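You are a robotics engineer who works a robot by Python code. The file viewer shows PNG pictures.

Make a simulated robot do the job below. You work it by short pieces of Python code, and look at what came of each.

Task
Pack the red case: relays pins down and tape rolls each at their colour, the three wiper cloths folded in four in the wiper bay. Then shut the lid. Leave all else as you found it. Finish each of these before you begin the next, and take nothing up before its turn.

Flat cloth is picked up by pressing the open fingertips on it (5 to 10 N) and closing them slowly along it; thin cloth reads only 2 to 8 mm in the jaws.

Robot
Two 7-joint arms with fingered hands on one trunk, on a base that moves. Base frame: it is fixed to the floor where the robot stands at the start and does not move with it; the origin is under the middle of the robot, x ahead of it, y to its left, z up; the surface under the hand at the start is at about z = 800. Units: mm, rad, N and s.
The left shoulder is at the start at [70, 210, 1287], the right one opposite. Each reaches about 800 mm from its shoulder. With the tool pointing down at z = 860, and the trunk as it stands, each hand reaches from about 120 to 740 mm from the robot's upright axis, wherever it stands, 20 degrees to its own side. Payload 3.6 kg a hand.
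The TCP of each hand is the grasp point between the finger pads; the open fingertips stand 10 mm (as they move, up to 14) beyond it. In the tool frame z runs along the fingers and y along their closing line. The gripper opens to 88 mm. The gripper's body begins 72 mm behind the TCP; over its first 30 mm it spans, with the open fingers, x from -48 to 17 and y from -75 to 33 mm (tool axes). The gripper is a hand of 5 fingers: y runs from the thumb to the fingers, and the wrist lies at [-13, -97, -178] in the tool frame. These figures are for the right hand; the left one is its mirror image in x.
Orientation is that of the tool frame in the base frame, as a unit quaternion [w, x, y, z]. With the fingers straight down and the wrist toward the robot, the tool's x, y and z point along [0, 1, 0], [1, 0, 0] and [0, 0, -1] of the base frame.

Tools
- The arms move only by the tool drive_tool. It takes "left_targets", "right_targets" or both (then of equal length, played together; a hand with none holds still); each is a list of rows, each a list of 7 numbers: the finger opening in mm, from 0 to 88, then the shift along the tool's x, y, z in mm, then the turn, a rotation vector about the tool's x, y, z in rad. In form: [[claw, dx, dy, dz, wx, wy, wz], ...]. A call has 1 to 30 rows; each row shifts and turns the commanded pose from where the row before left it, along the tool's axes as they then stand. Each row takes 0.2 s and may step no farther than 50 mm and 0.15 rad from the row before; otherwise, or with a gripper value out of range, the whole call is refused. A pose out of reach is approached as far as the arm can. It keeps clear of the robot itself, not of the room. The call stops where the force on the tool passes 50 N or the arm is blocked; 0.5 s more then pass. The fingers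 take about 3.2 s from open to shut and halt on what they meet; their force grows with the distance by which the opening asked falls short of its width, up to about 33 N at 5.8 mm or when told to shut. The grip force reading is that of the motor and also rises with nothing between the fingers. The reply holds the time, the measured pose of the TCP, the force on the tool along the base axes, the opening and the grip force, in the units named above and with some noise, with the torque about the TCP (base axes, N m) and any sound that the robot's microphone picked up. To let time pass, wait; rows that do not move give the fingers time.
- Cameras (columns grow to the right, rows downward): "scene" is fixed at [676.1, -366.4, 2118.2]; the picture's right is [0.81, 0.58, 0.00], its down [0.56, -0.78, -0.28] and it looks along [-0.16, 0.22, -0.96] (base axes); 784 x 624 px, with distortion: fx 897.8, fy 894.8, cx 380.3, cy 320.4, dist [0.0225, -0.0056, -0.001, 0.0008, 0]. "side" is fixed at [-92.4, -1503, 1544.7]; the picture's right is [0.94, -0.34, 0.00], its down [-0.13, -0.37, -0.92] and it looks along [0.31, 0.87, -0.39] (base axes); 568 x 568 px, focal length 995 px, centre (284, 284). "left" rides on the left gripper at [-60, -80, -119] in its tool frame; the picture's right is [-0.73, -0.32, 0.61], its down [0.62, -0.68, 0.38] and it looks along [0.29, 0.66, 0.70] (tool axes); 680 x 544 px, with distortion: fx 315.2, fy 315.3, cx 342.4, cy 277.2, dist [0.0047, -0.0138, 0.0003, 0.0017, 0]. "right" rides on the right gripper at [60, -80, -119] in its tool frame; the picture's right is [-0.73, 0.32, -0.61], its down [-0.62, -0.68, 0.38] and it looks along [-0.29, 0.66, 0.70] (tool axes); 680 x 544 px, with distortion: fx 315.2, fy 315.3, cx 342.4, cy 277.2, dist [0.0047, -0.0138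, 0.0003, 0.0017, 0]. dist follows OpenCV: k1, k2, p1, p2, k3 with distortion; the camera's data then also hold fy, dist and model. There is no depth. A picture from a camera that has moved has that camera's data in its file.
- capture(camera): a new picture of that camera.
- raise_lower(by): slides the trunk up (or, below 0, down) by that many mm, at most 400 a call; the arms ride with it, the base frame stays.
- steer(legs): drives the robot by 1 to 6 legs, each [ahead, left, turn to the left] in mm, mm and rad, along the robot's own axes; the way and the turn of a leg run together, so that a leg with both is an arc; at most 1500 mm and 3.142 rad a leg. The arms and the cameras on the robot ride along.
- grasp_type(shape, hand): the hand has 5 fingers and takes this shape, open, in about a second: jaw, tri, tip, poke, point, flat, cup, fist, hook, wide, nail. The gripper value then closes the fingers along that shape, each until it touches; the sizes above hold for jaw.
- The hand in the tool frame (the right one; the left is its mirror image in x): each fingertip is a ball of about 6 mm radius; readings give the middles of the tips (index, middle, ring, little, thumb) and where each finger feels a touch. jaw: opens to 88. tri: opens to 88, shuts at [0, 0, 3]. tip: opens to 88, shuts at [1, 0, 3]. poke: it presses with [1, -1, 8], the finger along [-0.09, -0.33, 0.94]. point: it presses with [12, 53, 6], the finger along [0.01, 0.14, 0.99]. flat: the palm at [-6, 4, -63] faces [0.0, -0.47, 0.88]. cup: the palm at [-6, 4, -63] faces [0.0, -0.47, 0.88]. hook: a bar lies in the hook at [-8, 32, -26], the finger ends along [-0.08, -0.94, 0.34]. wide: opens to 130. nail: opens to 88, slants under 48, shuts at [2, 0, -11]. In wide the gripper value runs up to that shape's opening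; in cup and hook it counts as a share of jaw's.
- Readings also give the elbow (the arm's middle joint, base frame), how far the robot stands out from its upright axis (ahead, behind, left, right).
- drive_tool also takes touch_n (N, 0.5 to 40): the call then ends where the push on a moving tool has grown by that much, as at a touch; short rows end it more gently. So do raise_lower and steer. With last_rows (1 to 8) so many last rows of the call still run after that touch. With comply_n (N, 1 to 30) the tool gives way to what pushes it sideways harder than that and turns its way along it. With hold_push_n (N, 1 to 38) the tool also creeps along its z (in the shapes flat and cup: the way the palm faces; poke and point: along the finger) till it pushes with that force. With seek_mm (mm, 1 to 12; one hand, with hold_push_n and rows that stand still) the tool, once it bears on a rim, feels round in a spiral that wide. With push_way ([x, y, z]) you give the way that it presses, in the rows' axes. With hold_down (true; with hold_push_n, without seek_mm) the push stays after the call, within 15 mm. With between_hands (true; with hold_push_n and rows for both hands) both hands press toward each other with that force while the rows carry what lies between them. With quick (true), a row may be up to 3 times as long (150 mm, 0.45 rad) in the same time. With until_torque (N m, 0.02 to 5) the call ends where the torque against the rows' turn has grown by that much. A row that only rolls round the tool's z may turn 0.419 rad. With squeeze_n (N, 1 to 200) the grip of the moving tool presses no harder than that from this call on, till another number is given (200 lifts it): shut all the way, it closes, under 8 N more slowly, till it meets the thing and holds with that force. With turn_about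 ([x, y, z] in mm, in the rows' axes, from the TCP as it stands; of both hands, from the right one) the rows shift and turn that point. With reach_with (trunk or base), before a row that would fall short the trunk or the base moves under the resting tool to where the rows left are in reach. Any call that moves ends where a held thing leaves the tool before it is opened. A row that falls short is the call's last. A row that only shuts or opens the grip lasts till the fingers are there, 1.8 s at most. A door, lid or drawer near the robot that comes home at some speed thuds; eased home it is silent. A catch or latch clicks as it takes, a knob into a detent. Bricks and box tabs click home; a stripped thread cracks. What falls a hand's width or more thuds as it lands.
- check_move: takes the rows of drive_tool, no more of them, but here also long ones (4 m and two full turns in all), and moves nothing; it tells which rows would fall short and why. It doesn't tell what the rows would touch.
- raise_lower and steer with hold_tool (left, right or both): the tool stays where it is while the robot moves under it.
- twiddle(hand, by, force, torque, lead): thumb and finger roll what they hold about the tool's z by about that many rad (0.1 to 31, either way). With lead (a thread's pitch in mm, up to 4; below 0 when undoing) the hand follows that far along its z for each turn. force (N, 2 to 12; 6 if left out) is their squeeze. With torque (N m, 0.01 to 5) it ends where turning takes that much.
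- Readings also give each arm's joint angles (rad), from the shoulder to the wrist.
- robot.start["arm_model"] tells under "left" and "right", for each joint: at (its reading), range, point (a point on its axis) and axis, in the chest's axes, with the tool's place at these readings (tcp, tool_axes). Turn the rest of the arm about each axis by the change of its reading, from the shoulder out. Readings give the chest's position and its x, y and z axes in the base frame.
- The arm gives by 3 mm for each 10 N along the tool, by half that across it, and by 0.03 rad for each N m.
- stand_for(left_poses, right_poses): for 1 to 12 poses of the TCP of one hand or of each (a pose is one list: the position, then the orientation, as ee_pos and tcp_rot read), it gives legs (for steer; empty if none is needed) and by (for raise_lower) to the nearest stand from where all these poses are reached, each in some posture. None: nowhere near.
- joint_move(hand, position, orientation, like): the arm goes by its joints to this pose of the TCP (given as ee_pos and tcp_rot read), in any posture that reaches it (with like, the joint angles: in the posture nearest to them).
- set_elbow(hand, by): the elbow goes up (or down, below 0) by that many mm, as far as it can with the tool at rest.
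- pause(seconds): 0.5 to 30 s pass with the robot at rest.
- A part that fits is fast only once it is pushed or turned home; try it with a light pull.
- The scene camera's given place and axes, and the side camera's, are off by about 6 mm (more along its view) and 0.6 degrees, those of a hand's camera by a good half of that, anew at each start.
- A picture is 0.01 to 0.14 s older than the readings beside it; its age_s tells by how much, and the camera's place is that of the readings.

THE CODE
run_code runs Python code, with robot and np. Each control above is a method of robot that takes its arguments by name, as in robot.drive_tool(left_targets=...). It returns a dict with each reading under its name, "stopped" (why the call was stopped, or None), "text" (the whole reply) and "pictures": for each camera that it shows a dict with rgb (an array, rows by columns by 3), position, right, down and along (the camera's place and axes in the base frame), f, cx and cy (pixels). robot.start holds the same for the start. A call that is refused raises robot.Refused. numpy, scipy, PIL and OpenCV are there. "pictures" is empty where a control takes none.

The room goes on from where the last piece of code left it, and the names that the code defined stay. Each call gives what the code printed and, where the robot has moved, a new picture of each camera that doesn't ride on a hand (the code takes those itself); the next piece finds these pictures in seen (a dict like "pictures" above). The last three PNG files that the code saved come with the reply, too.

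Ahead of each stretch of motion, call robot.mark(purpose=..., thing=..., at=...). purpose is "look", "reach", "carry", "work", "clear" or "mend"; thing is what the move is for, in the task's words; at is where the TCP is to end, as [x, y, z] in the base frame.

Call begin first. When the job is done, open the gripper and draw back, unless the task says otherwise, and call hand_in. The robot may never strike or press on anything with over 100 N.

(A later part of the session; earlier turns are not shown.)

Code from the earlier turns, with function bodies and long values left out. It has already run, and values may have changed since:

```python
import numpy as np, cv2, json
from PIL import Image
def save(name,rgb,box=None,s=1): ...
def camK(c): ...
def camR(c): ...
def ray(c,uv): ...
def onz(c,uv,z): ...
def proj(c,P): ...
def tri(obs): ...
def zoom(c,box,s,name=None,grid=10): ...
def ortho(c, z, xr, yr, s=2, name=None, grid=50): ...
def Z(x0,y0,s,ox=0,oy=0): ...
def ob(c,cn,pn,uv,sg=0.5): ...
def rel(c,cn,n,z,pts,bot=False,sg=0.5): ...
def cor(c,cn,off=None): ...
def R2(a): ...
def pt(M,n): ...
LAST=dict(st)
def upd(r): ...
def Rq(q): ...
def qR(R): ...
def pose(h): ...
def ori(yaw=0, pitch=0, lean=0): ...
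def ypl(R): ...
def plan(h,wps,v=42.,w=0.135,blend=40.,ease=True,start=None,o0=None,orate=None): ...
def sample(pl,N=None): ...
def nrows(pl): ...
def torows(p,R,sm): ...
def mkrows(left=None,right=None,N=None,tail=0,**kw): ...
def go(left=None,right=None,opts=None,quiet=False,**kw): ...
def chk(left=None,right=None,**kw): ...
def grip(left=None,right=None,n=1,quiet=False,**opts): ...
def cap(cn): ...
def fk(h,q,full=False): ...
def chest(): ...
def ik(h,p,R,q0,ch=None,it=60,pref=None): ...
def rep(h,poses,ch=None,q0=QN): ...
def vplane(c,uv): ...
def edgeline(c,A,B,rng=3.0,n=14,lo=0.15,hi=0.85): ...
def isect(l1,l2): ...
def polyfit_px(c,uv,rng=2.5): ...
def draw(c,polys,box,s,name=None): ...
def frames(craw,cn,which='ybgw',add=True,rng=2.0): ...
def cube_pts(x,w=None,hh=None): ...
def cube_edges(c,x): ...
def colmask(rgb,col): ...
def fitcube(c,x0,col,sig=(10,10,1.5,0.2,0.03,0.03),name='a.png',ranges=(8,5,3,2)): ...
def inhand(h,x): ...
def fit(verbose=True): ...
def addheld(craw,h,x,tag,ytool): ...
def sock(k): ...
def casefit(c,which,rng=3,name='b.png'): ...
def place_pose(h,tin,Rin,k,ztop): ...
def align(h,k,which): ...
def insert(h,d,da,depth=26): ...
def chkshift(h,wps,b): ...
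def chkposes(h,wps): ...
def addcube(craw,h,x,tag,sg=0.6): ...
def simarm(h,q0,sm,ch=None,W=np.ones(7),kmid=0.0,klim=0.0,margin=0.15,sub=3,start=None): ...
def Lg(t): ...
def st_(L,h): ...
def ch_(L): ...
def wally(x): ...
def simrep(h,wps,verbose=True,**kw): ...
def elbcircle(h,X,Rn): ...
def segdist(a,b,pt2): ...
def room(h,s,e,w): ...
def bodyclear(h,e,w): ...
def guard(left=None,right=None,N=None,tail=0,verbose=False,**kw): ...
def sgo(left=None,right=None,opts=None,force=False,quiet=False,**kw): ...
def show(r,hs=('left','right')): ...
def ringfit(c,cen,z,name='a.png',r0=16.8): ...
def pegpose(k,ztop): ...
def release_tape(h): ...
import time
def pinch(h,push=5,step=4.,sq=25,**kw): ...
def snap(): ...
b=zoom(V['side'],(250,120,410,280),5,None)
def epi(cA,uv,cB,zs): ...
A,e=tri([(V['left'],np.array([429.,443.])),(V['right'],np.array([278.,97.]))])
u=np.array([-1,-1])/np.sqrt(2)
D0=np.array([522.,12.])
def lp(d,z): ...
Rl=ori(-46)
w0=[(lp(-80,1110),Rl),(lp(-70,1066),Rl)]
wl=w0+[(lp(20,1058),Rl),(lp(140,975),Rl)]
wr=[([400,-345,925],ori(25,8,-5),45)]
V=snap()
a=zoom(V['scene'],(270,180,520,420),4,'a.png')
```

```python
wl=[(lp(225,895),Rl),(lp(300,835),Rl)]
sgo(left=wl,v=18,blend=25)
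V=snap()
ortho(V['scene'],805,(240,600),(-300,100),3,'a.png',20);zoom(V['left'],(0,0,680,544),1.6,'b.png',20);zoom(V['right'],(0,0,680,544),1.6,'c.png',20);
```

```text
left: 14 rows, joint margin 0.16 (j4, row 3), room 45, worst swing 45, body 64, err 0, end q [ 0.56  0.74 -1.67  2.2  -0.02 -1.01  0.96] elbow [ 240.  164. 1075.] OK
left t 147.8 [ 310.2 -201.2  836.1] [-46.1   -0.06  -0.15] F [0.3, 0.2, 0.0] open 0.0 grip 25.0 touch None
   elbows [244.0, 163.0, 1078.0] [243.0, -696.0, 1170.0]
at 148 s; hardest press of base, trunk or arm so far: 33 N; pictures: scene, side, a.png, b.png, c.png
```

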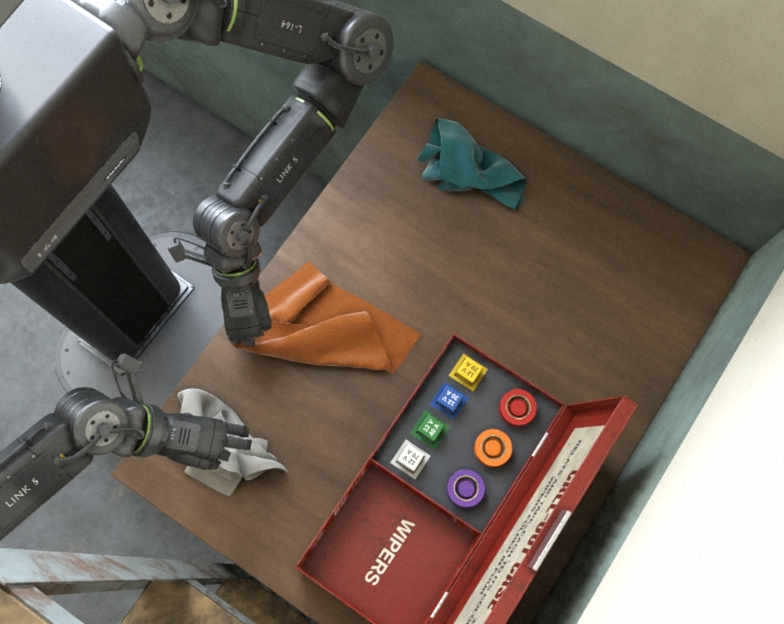

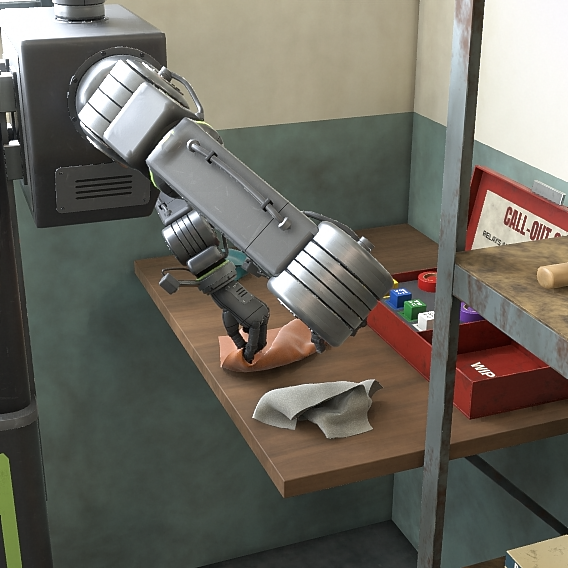

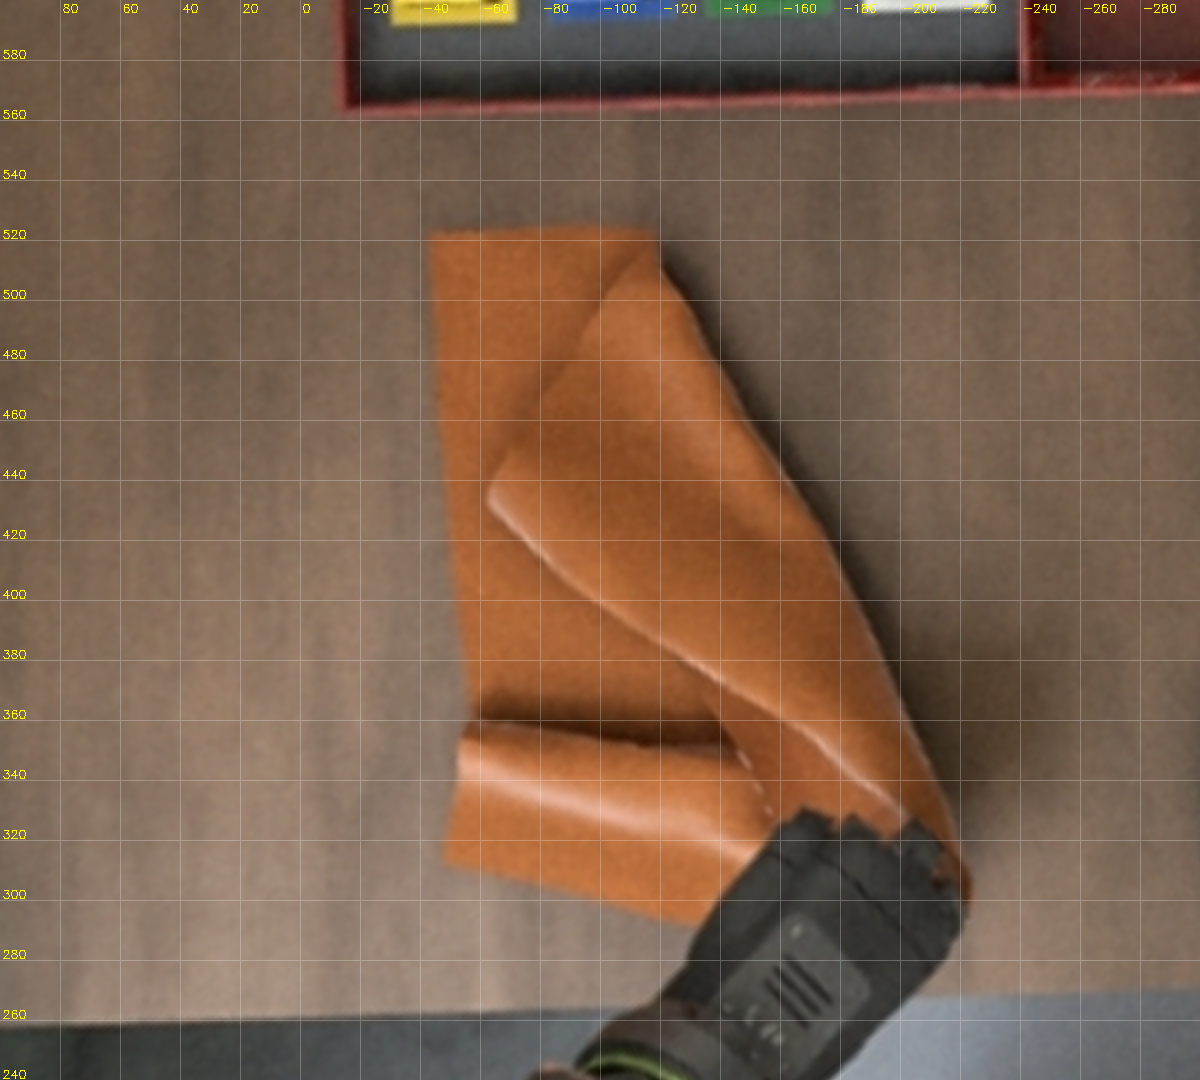

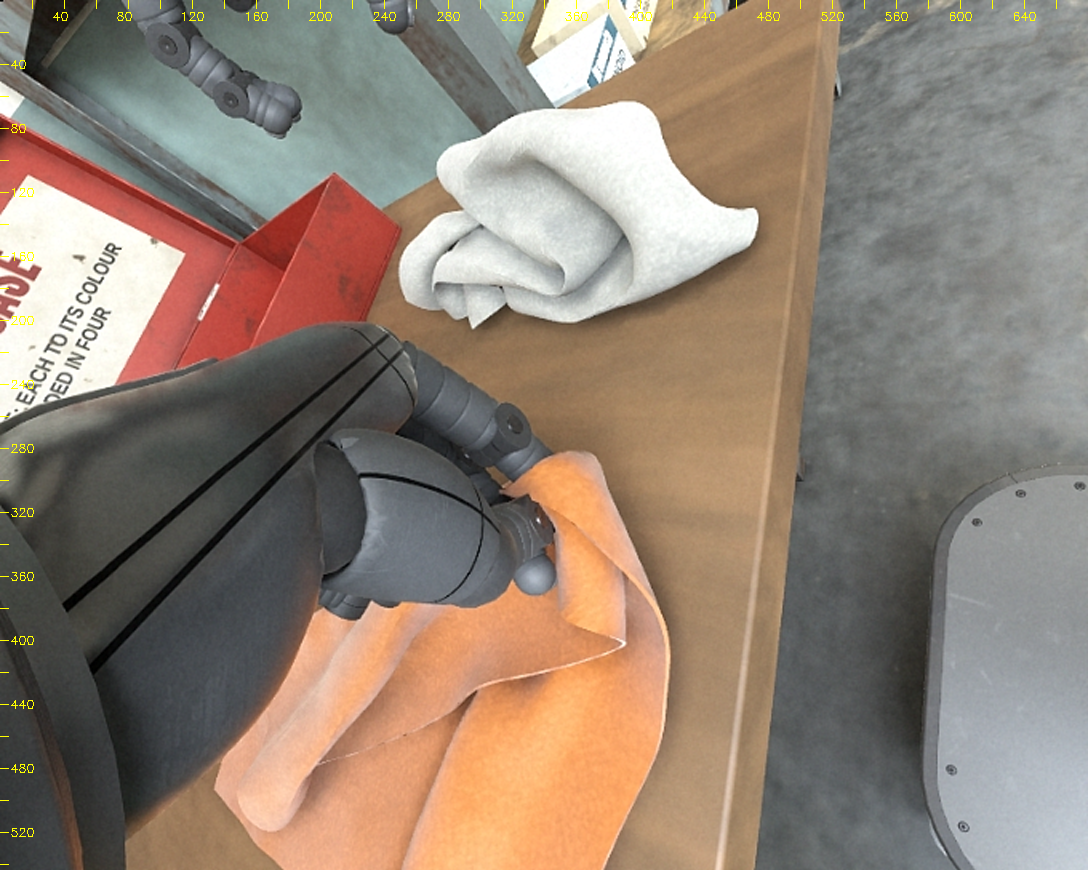

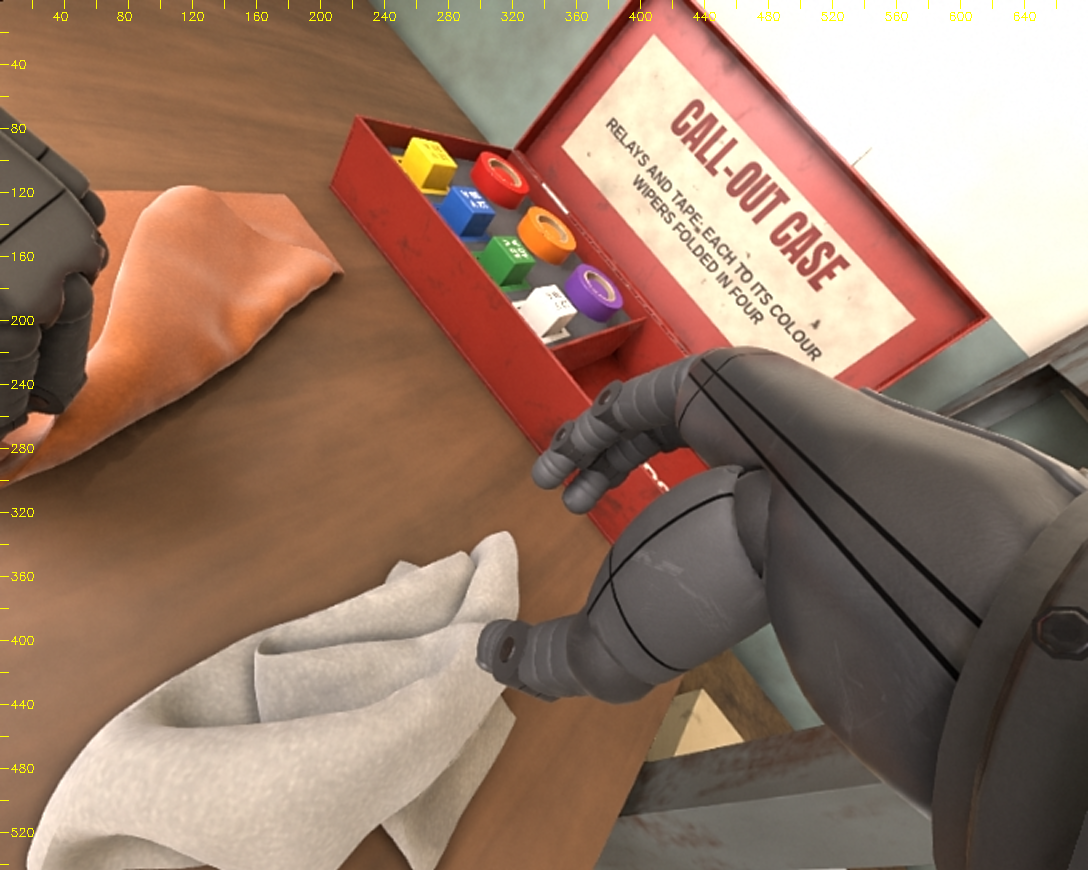

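```python
p,R=pose('left')
sgo(left=[([306,-222,814],R)],v=12)
robot.mark(purpose='clear',thing='orange wiper cloth',at=[325.,-70.,880.])
grip(left=40)
p,R=pose('left')
robot.mark(purpose='reach',thing='orange wiper cloth',at=[335.,-70.,812.])
sgo(left=[(p+[0,3,50],R,44),([332,-72,875],ori(-30),44)],v=28,blend=20)
V=snap()
ortho(V['scene'],803,(240,600),(-300,100),3,'a.png',20);zoom(V['left'],(0,0,680,544),1.8,'b.png',20);zoom(V['right'],(0,0,680,544),1.6,'c.png',20);
```

```text
left: 5 rows, joint margin 0.33 (j4, row 1), room 134, worst swing 134, body 66, err 0, end q [ 0.55  0.65 -1.7   2.11 -0.06 -1.01  0.99] elbow [ 244.  140. 1061.] OK
left t 149.3 [ 306.3 -222.1  813.8] [-46.21  -0.06  -0.15] F [0.3, -0.2, -0.2] open 0.0 grip 25.1 touch None
   elbows [243.0, 141.0, 1060.0] [243.0, -696.0, 1170.0]
left t 150.9 [ 306.2 -222.1  813.8] [-46.21  -0.06  -0.15] F [0.2, -0.1, -0.1] open 38.6 grip 0.1 touch None
left: 9 rows, joint margin 0.12 (j4, row 9), room 41, worst swing 41, body 49, err 0, end q [ 0.57  1.17 -1.59  2.39 -0.03 -0.91  1.15] elbow [ 188.  250. 1163.] OK
left t 153.9 [331.7 -71.5 874.4] [-29.9    0.03   0.41] F [-0.2, -0.4, -0.5] open 43.4 grip 0.0 touch None
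   elbows [186.0, 251.0, 1163.0] [243.0, -696.0, 1170.0]
at 154 s; hardest press of base, trunk or arm so far: 33 N; pictures: scene, side, a.png, b.png, c.png
```

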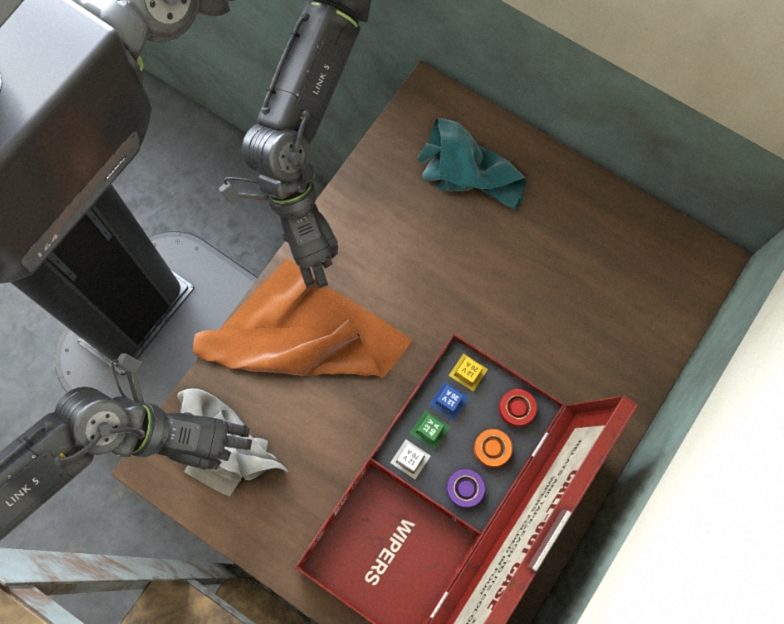

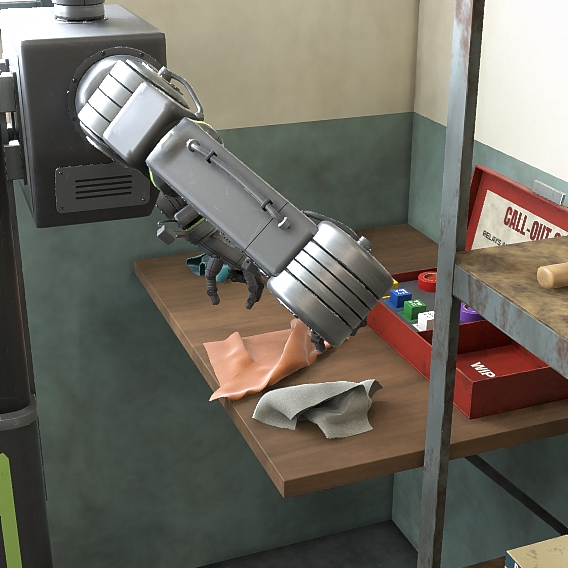

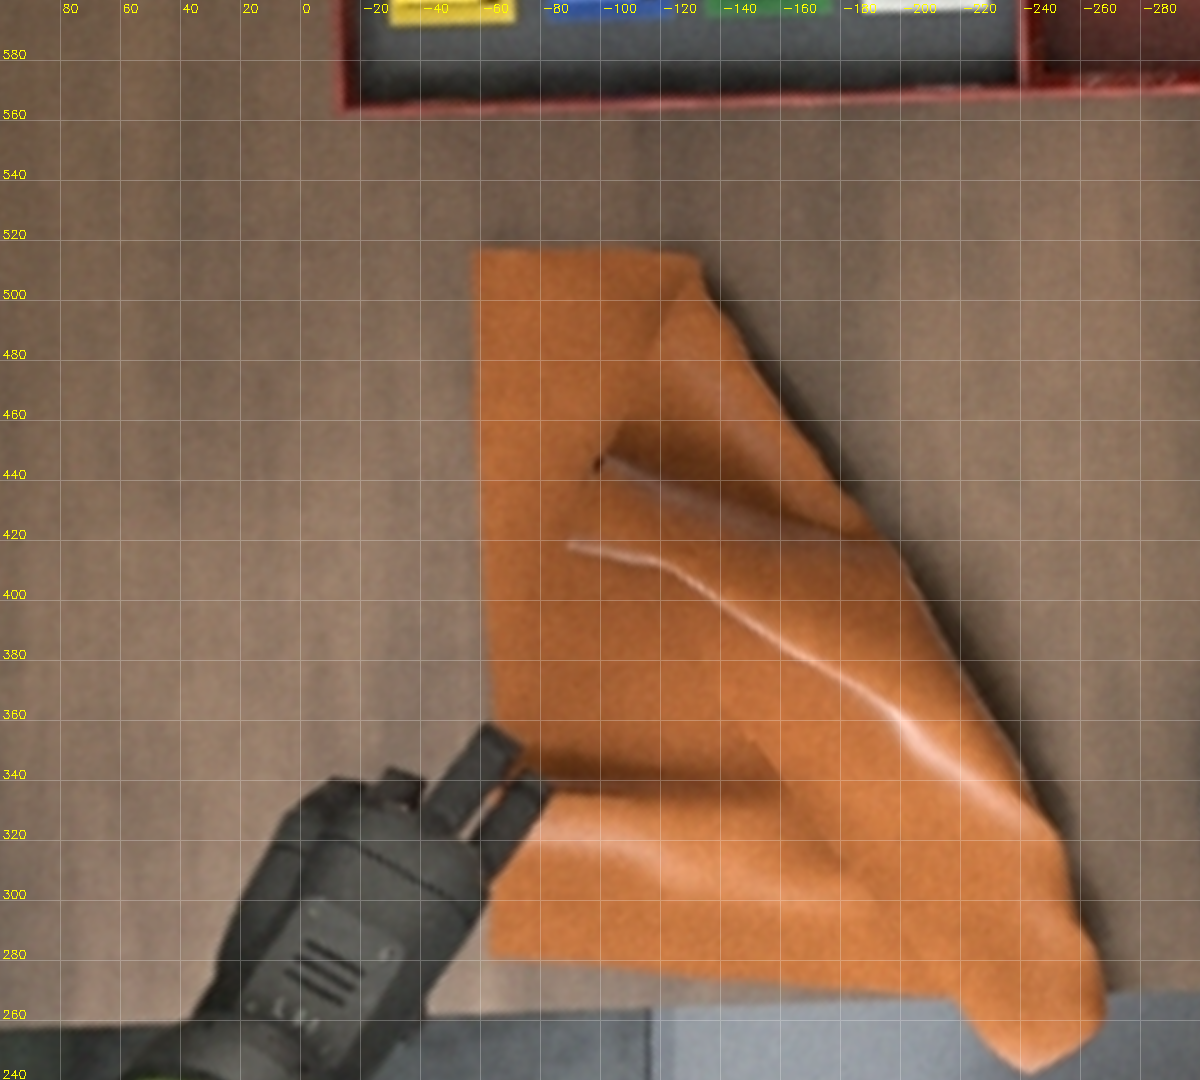

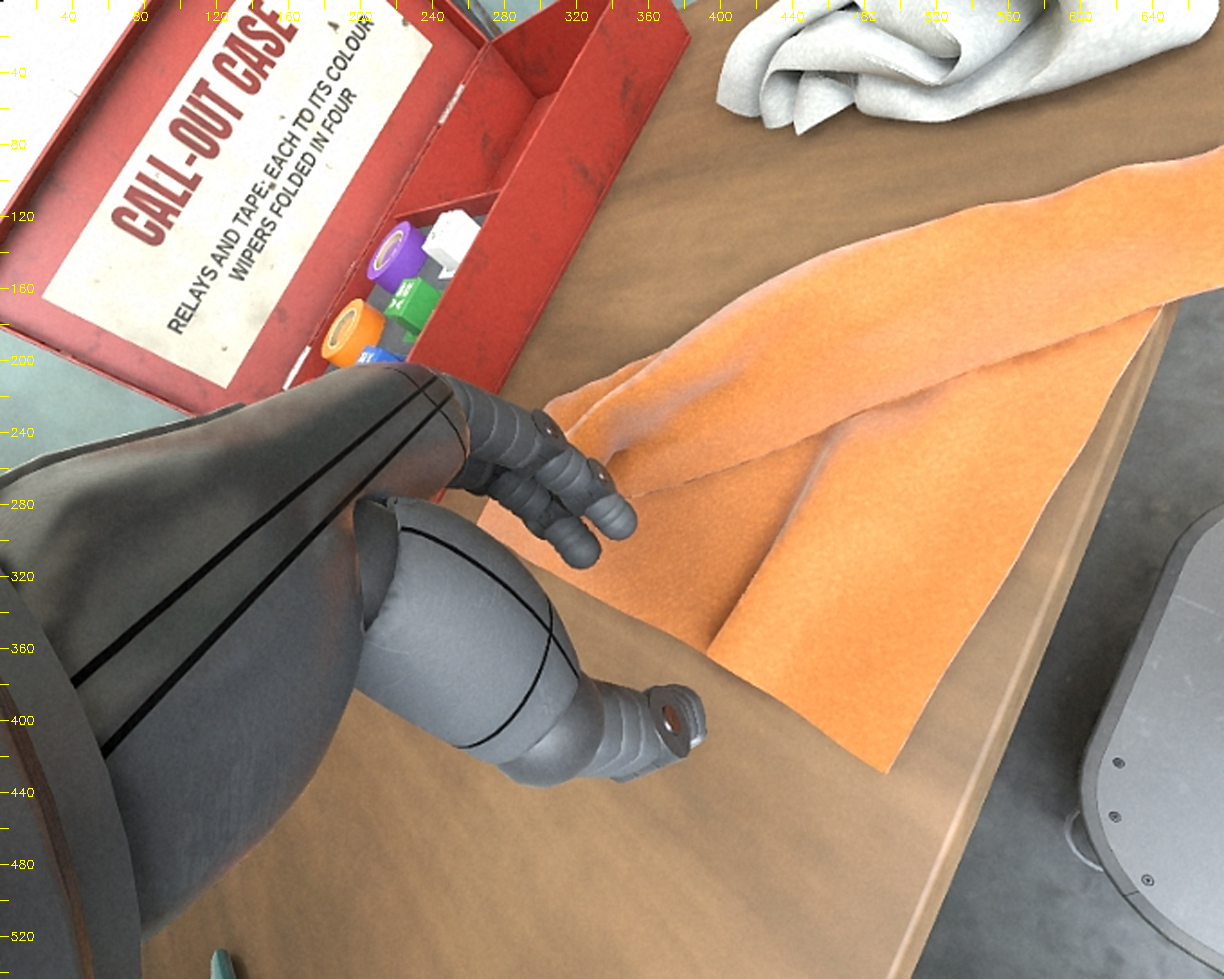

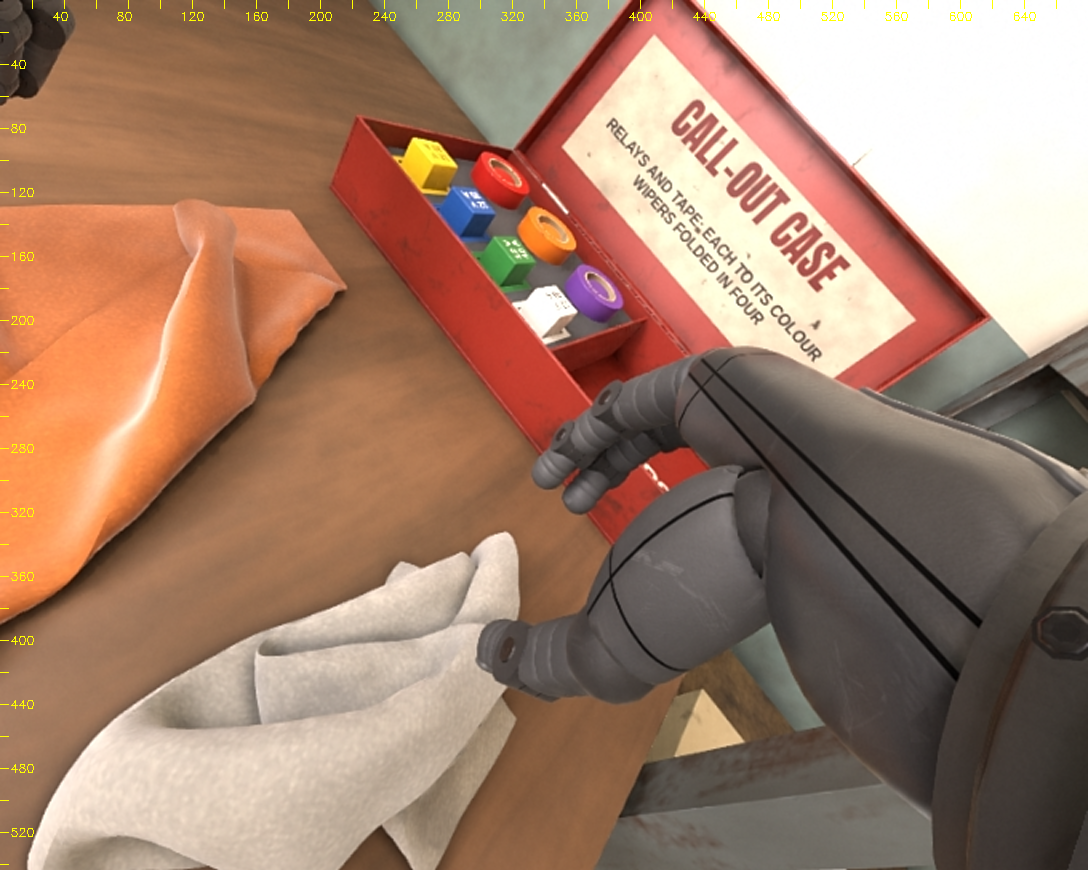

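```python
Rl=ori(-22);Rr=ori(25)
gl=np.array([307.,-80.,811.]);gr=np.array([300.,-247.,812.])
robot.mark(purpose='reach',thing='orange wiper cloth',at=[float(a) for a in gr])
sgo(left=[(gl+[0,0,30],Rl,30)],right=[(gr+[15,-15,75],Rr,36),(gr+[0,0,36],Rr,36)],v=26,blend=20)
V=snap()
a=ortho(V['left'],801,(250,370),(-140,-20),6,None,10);b=ortho(V['right'],806,(230,350),(-300,-180),6,None,10)
Image.fromarray(np.hstack([a,b])).save('a.png');zoom(V['right'],(100,150,500,544),2.5,'c.png',20);
```

```text
left: 8 rows, joint margin 0.13 (j4, row 1), room 41, worst swing 41, body 63, err 0, end q [ 0.41  1.08 -1.59  2.33 -0.25 -1.03  1.34] elbow [ 178.  235. 1129.] OK
right: 8 rows, joint margin 0.01 (j6, row 6), room 126, worst swing -7, body 28, err 0, end q [ 0.33  0.6  -1.52  2.23 -0.22 -1.36  1.16] elbow [ 203. -592. 1032.] NOT OK
Traceback (most recent call last):
  File "code65", line 5, in <module>
    sgo(left=[(gl+[0,0,30],Rl,30)],right=[(gr+[15,-15,75],Rr,36),(gr+[0,0,36],Rr,36)],v=26,blend=20)
    ~~~^^^^^^^^^^^^^^^^^^^^^^^^^^^^^^^^^^^^^^^^^^^^^^^^^^^^^^^^^^^^^^^^^^^^^^^^^^^^^^^^^^^^^^^^^^^^^
  File "code38", line 41, in sgo
    if not(ok or force): raise RuntimeError('not moved')
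                         ^^^^^^^^^^^^^^^^^^^^^^^^^^^^^^^
RuntimeError: not moved
at 154 s; hardest press of base, trunk or arm so far: 33 N; pictures: scene, side
```

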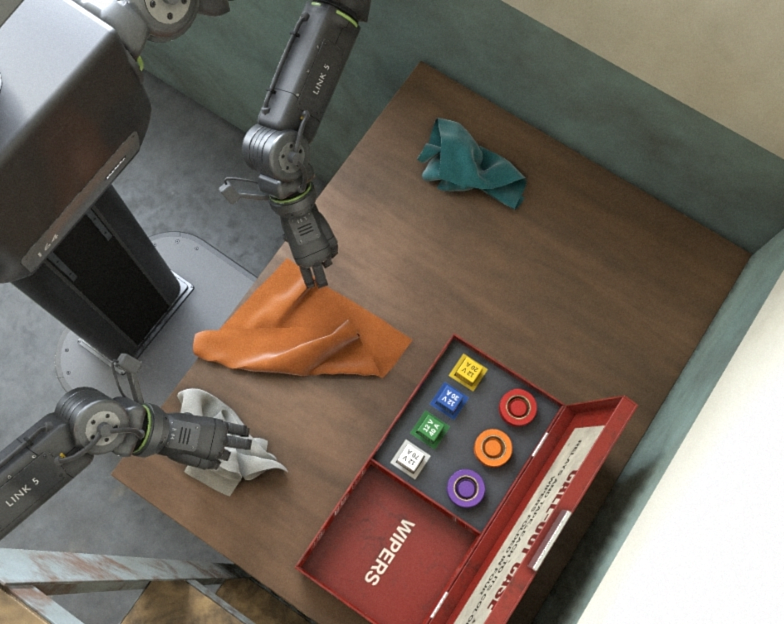

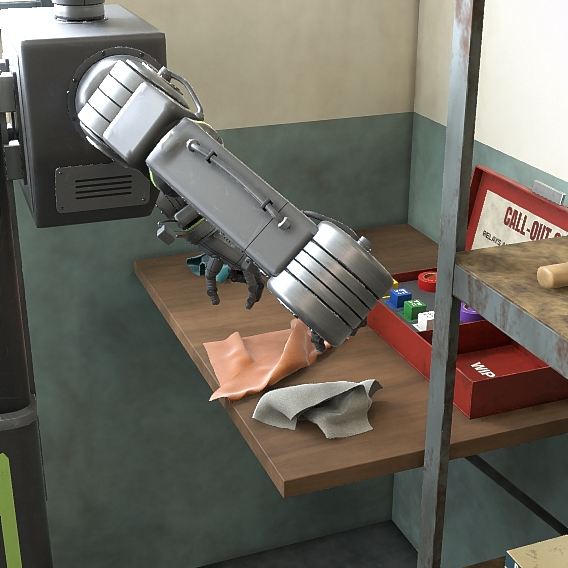

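```python
Rr=ori(42,0,-4)
sgo(left=[(gl+[0,0,30],Rl,30)],right=[(gr+[20,-22,66],Rr,36),(gr+[0,0,36],Rr,36)],v=26,blend=20)
V=snap()
a=ortho(V['left'],801,(250,370),(-140,-20),6,None,10);b=ortho(V['right'],806,(230,350),(-300,-180),6,None,10)
Image.fromarray(np.hstack([a,b])).save('a.png');zoom(V['right'],(100,150,500,544),2.5,'c.png',20);
```

```text
left: 8 rows, joint margin 0.13 (j4, row 1), room 41, worst swing 41, body 63, err 0, end q [ 0.41  1.08 -1.59  2.33 -0.25 -1.03  1.34] elbow [ 178.  235. 1129.] OK
right: 8 rows, joint margin 0.14 (j4, row 1), room 122, worst swing -8, body 56, err 0, end q [ 0.73  0.69 -1.85  2.24 -0.03 -1.07  1.22] elbow [ 278. -614. 1091.] OK
left t 156.6 [307.3 -79.9 840.9] [-22.02   0.03   0.16] F [-0.3, -0.1, 0.3] open 30.5 grip 0.0 touch None
right t 156.6 [ 300.  -246.9  848.1] [41.7  -0.3  -3.76] F [0.2, -0.3, 0.0] open 35.8 grip 0.1 touch None
   elbows [177.0, 236.0, 1129.0] [277.0, -613.0, 1089.0]
at 157 s; hardest press of base, trunk or arm so far: 33 N; pictures: scene, side, a.png, c.png
```

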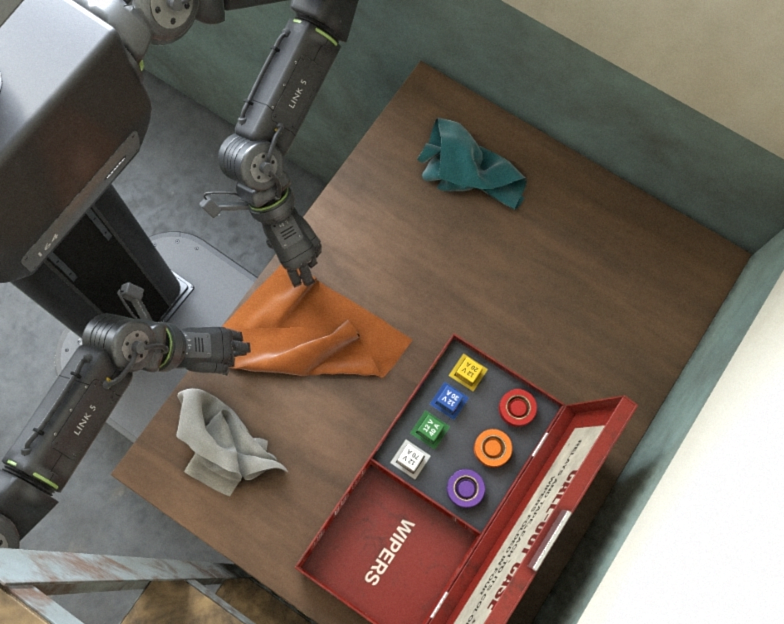

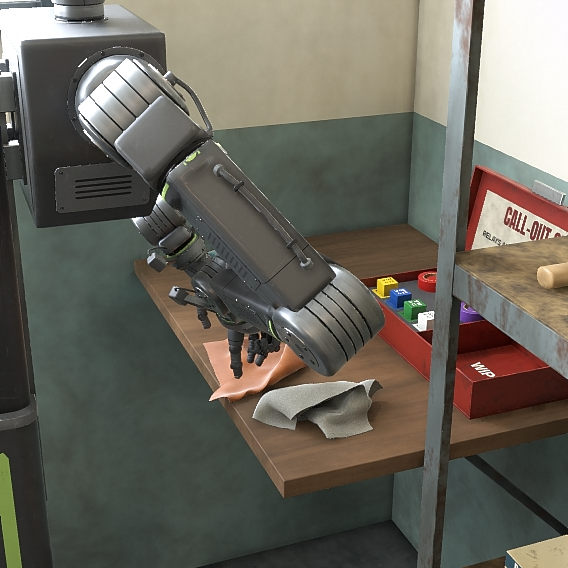

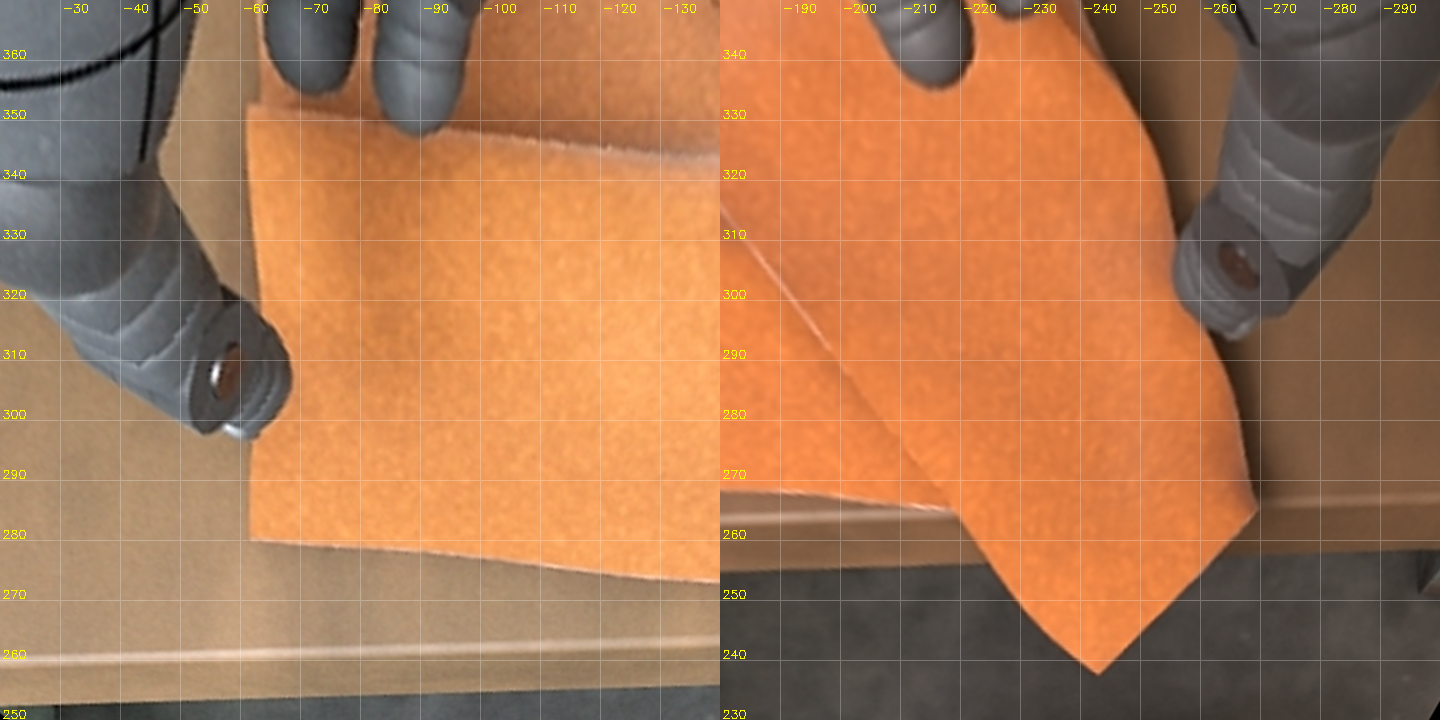

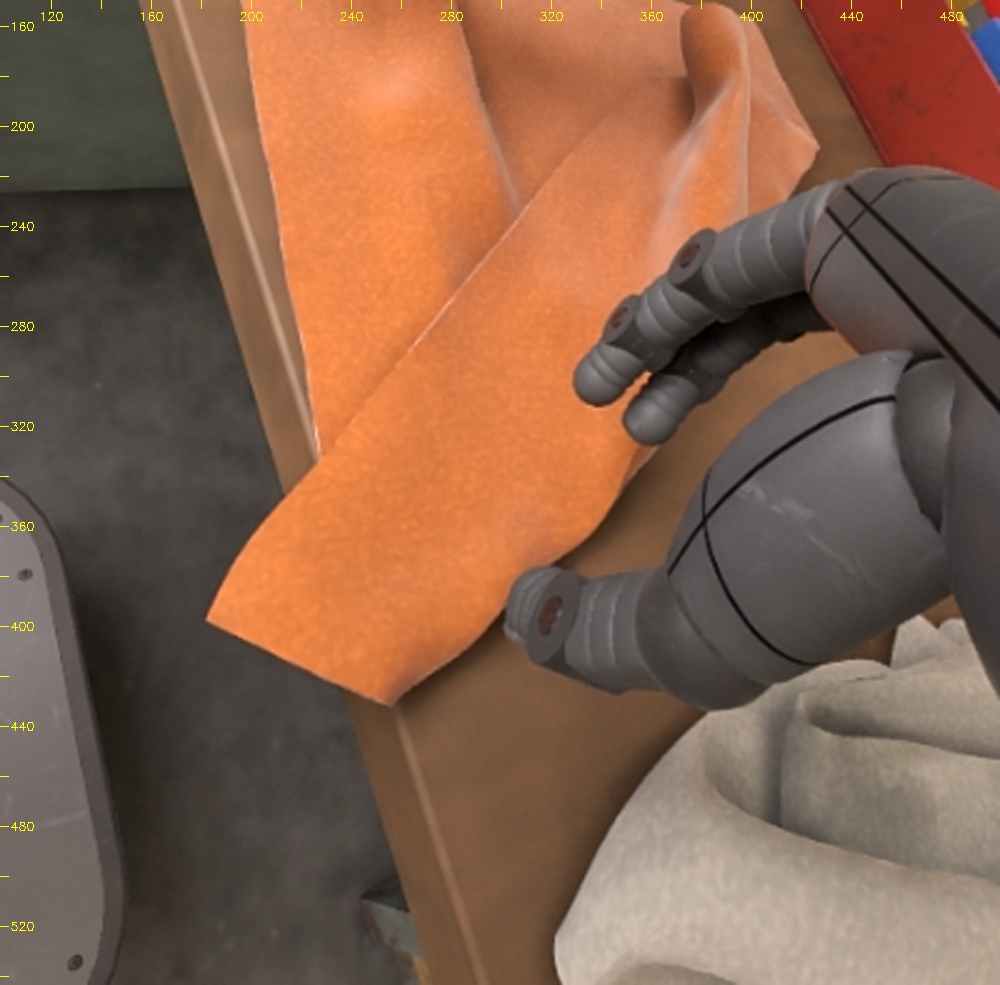

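```python
gl=np.array([306.5,-79.,812.5]);gr=np.array([294.,-245.,815.]);Rr=ori(42)
r=go(left=[(gl,Rl,30)],right=[(gr,Rr,36)],v=9)
r=grip(left=30,right=36,n=4,hold_push_n=6)
r=pinch(['left','right'],6)
print(LAST['left_fingertips'],LAST['right_fingertips'])
V=snap()
a=zoom(V['left'],(250,200,510,460),3,None);b=zoom(V['right'],(170,200,430,460),3,None)
Image.fromarray(np.hstack([a,b])).save('a.png')
```

```text
left t 158.2 [306.4 -79.4 812.5] [-22.02   0.22  -0.13] F [0.3, 0.0, 0.3] open 30.5 grip 0.1 touch None
right t 158.2 [ 294.1 -246.   814.5] [42.1   0.12 -0.3 ] F [0.3, -0.1, 0.3] open 35.8 grip 0.1 touch None
left t 159.4 [306.3 -80.  810.6] [-22.02   0.22  -0.13] F [-0.4, 0.5, 8.0] open 30.8 grip 0.0 touch None
right t 159.4 [ 293.5 -245.4  811.2] [42.1   0.07 -0.41] F [0.9, -0.5, 8.9] open 36.4 grip 0.1 touch None
left t 166.2 [306.4 -79.8 809.6] [-22.02   0.13  -0.19] F [-1.1, 0.1, 6.3] open 0.3 grip 24.8 touch None
right t 166.2 [ 294.4 -245.8  811.3] [41.99  0.33 -0.4 ] F [2.2, -1.2, 7.8] open 2.0 grip 25.0 touch None
[[-10.7, 3.5, 1.5], [7.7, 3.8, 1.3], [20.7, -4.2, -53.8], [30.8, -5.2, -59.0], [-0.4, -1.0, 0.7]] [[9.0, 8.2, 3.4], [-6.2, 2.3, 1.2], [-21.7, -5.3, -53.7], [-30.8, -5.4, -59.3], [6.3, -2.2, 0.5]]
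at 166 s; hardest press of base, trunk or arm so far: 33 N; pictures: scene, side, a.png
```

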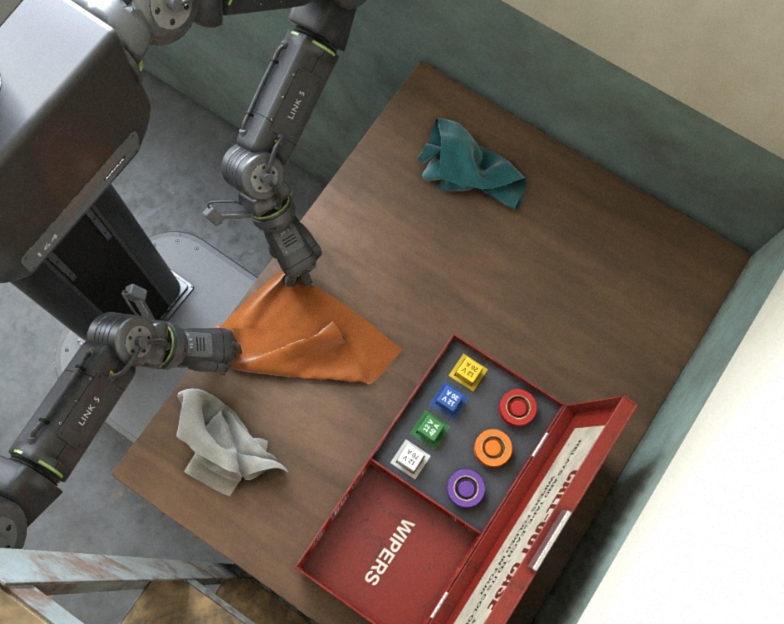

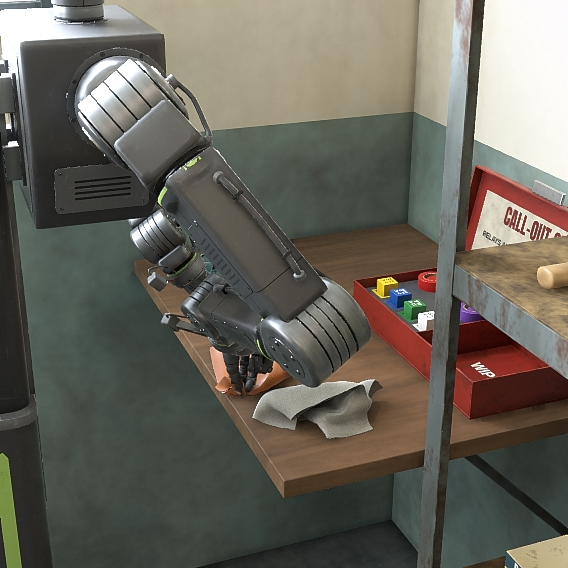

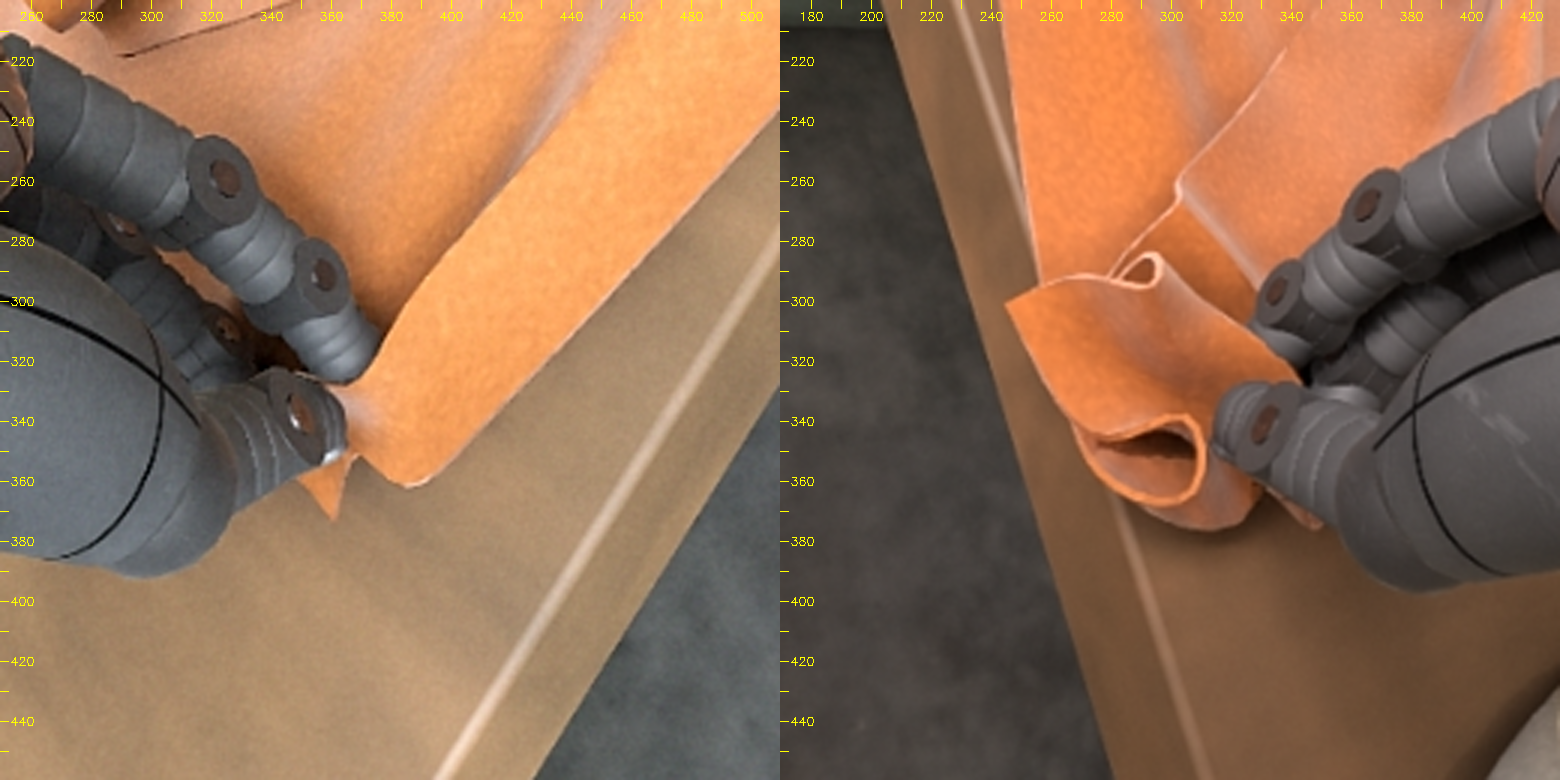

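```python
robot.mark(purpose='work',thing='orange wiper cloth',at=[490.,-205.,1065.])
wl=[([345,-68,870],ori(-22)),([430,-42,985],ori(-18)),([490,-28,1065],ori(-15))]
wr=[([338,-238,870],ori(40,0,-4)),([430,-216,985],ori(32,0,-6)),([490,-204,1065],ori(28,0,-8))]
sgo(left=wl,right=wr,v=24)
time.sleep(1.5)
V=snap()
zoom(V['left'],(0,0,680,544),1.6,'b.png',20);zoom(V['right'],(0,0,680,544),1.6,'c.png',20);
```

```text
left: 15 rows, joint margin 0.07 (j4, row 8), room 33, worst swing 33, body 78, err 0, end q [ 1.13  1.19 -1.24  2.31  0.9  -1.19  0.91] elbow [ 239.  254. 1234.] OK
right: 15 rows, joint margin 0.14 (j6, row 15), room 17, worst swing -1, body 67, err 0, end q [ 1.26  0.53 -1.4   2.08  0.84 -1.28  1.12] elbow [ 380. -570. 1206.] OK
left t 169.8 [ 490.5  -27.1 1062.9] [-14.79  -0.34  -0.12] F [-0.3, -0.1, 0.0] open 0.0 grip 25.4 touch None
right t 169.8 [ 489.5 -201.2 1061.9] [27.99 -0.18 -7.65] F [0.5, -0.4, -0.1] open 0.0 grip 25.6 touch None
   elbows [239.0, 254.0, 1234.0] [387.9, -570.0, 1230.0]
at 172 s; hardest press of base, trunk or arm so far: 33 N; pictures: scene, side, b.png, c.png
```

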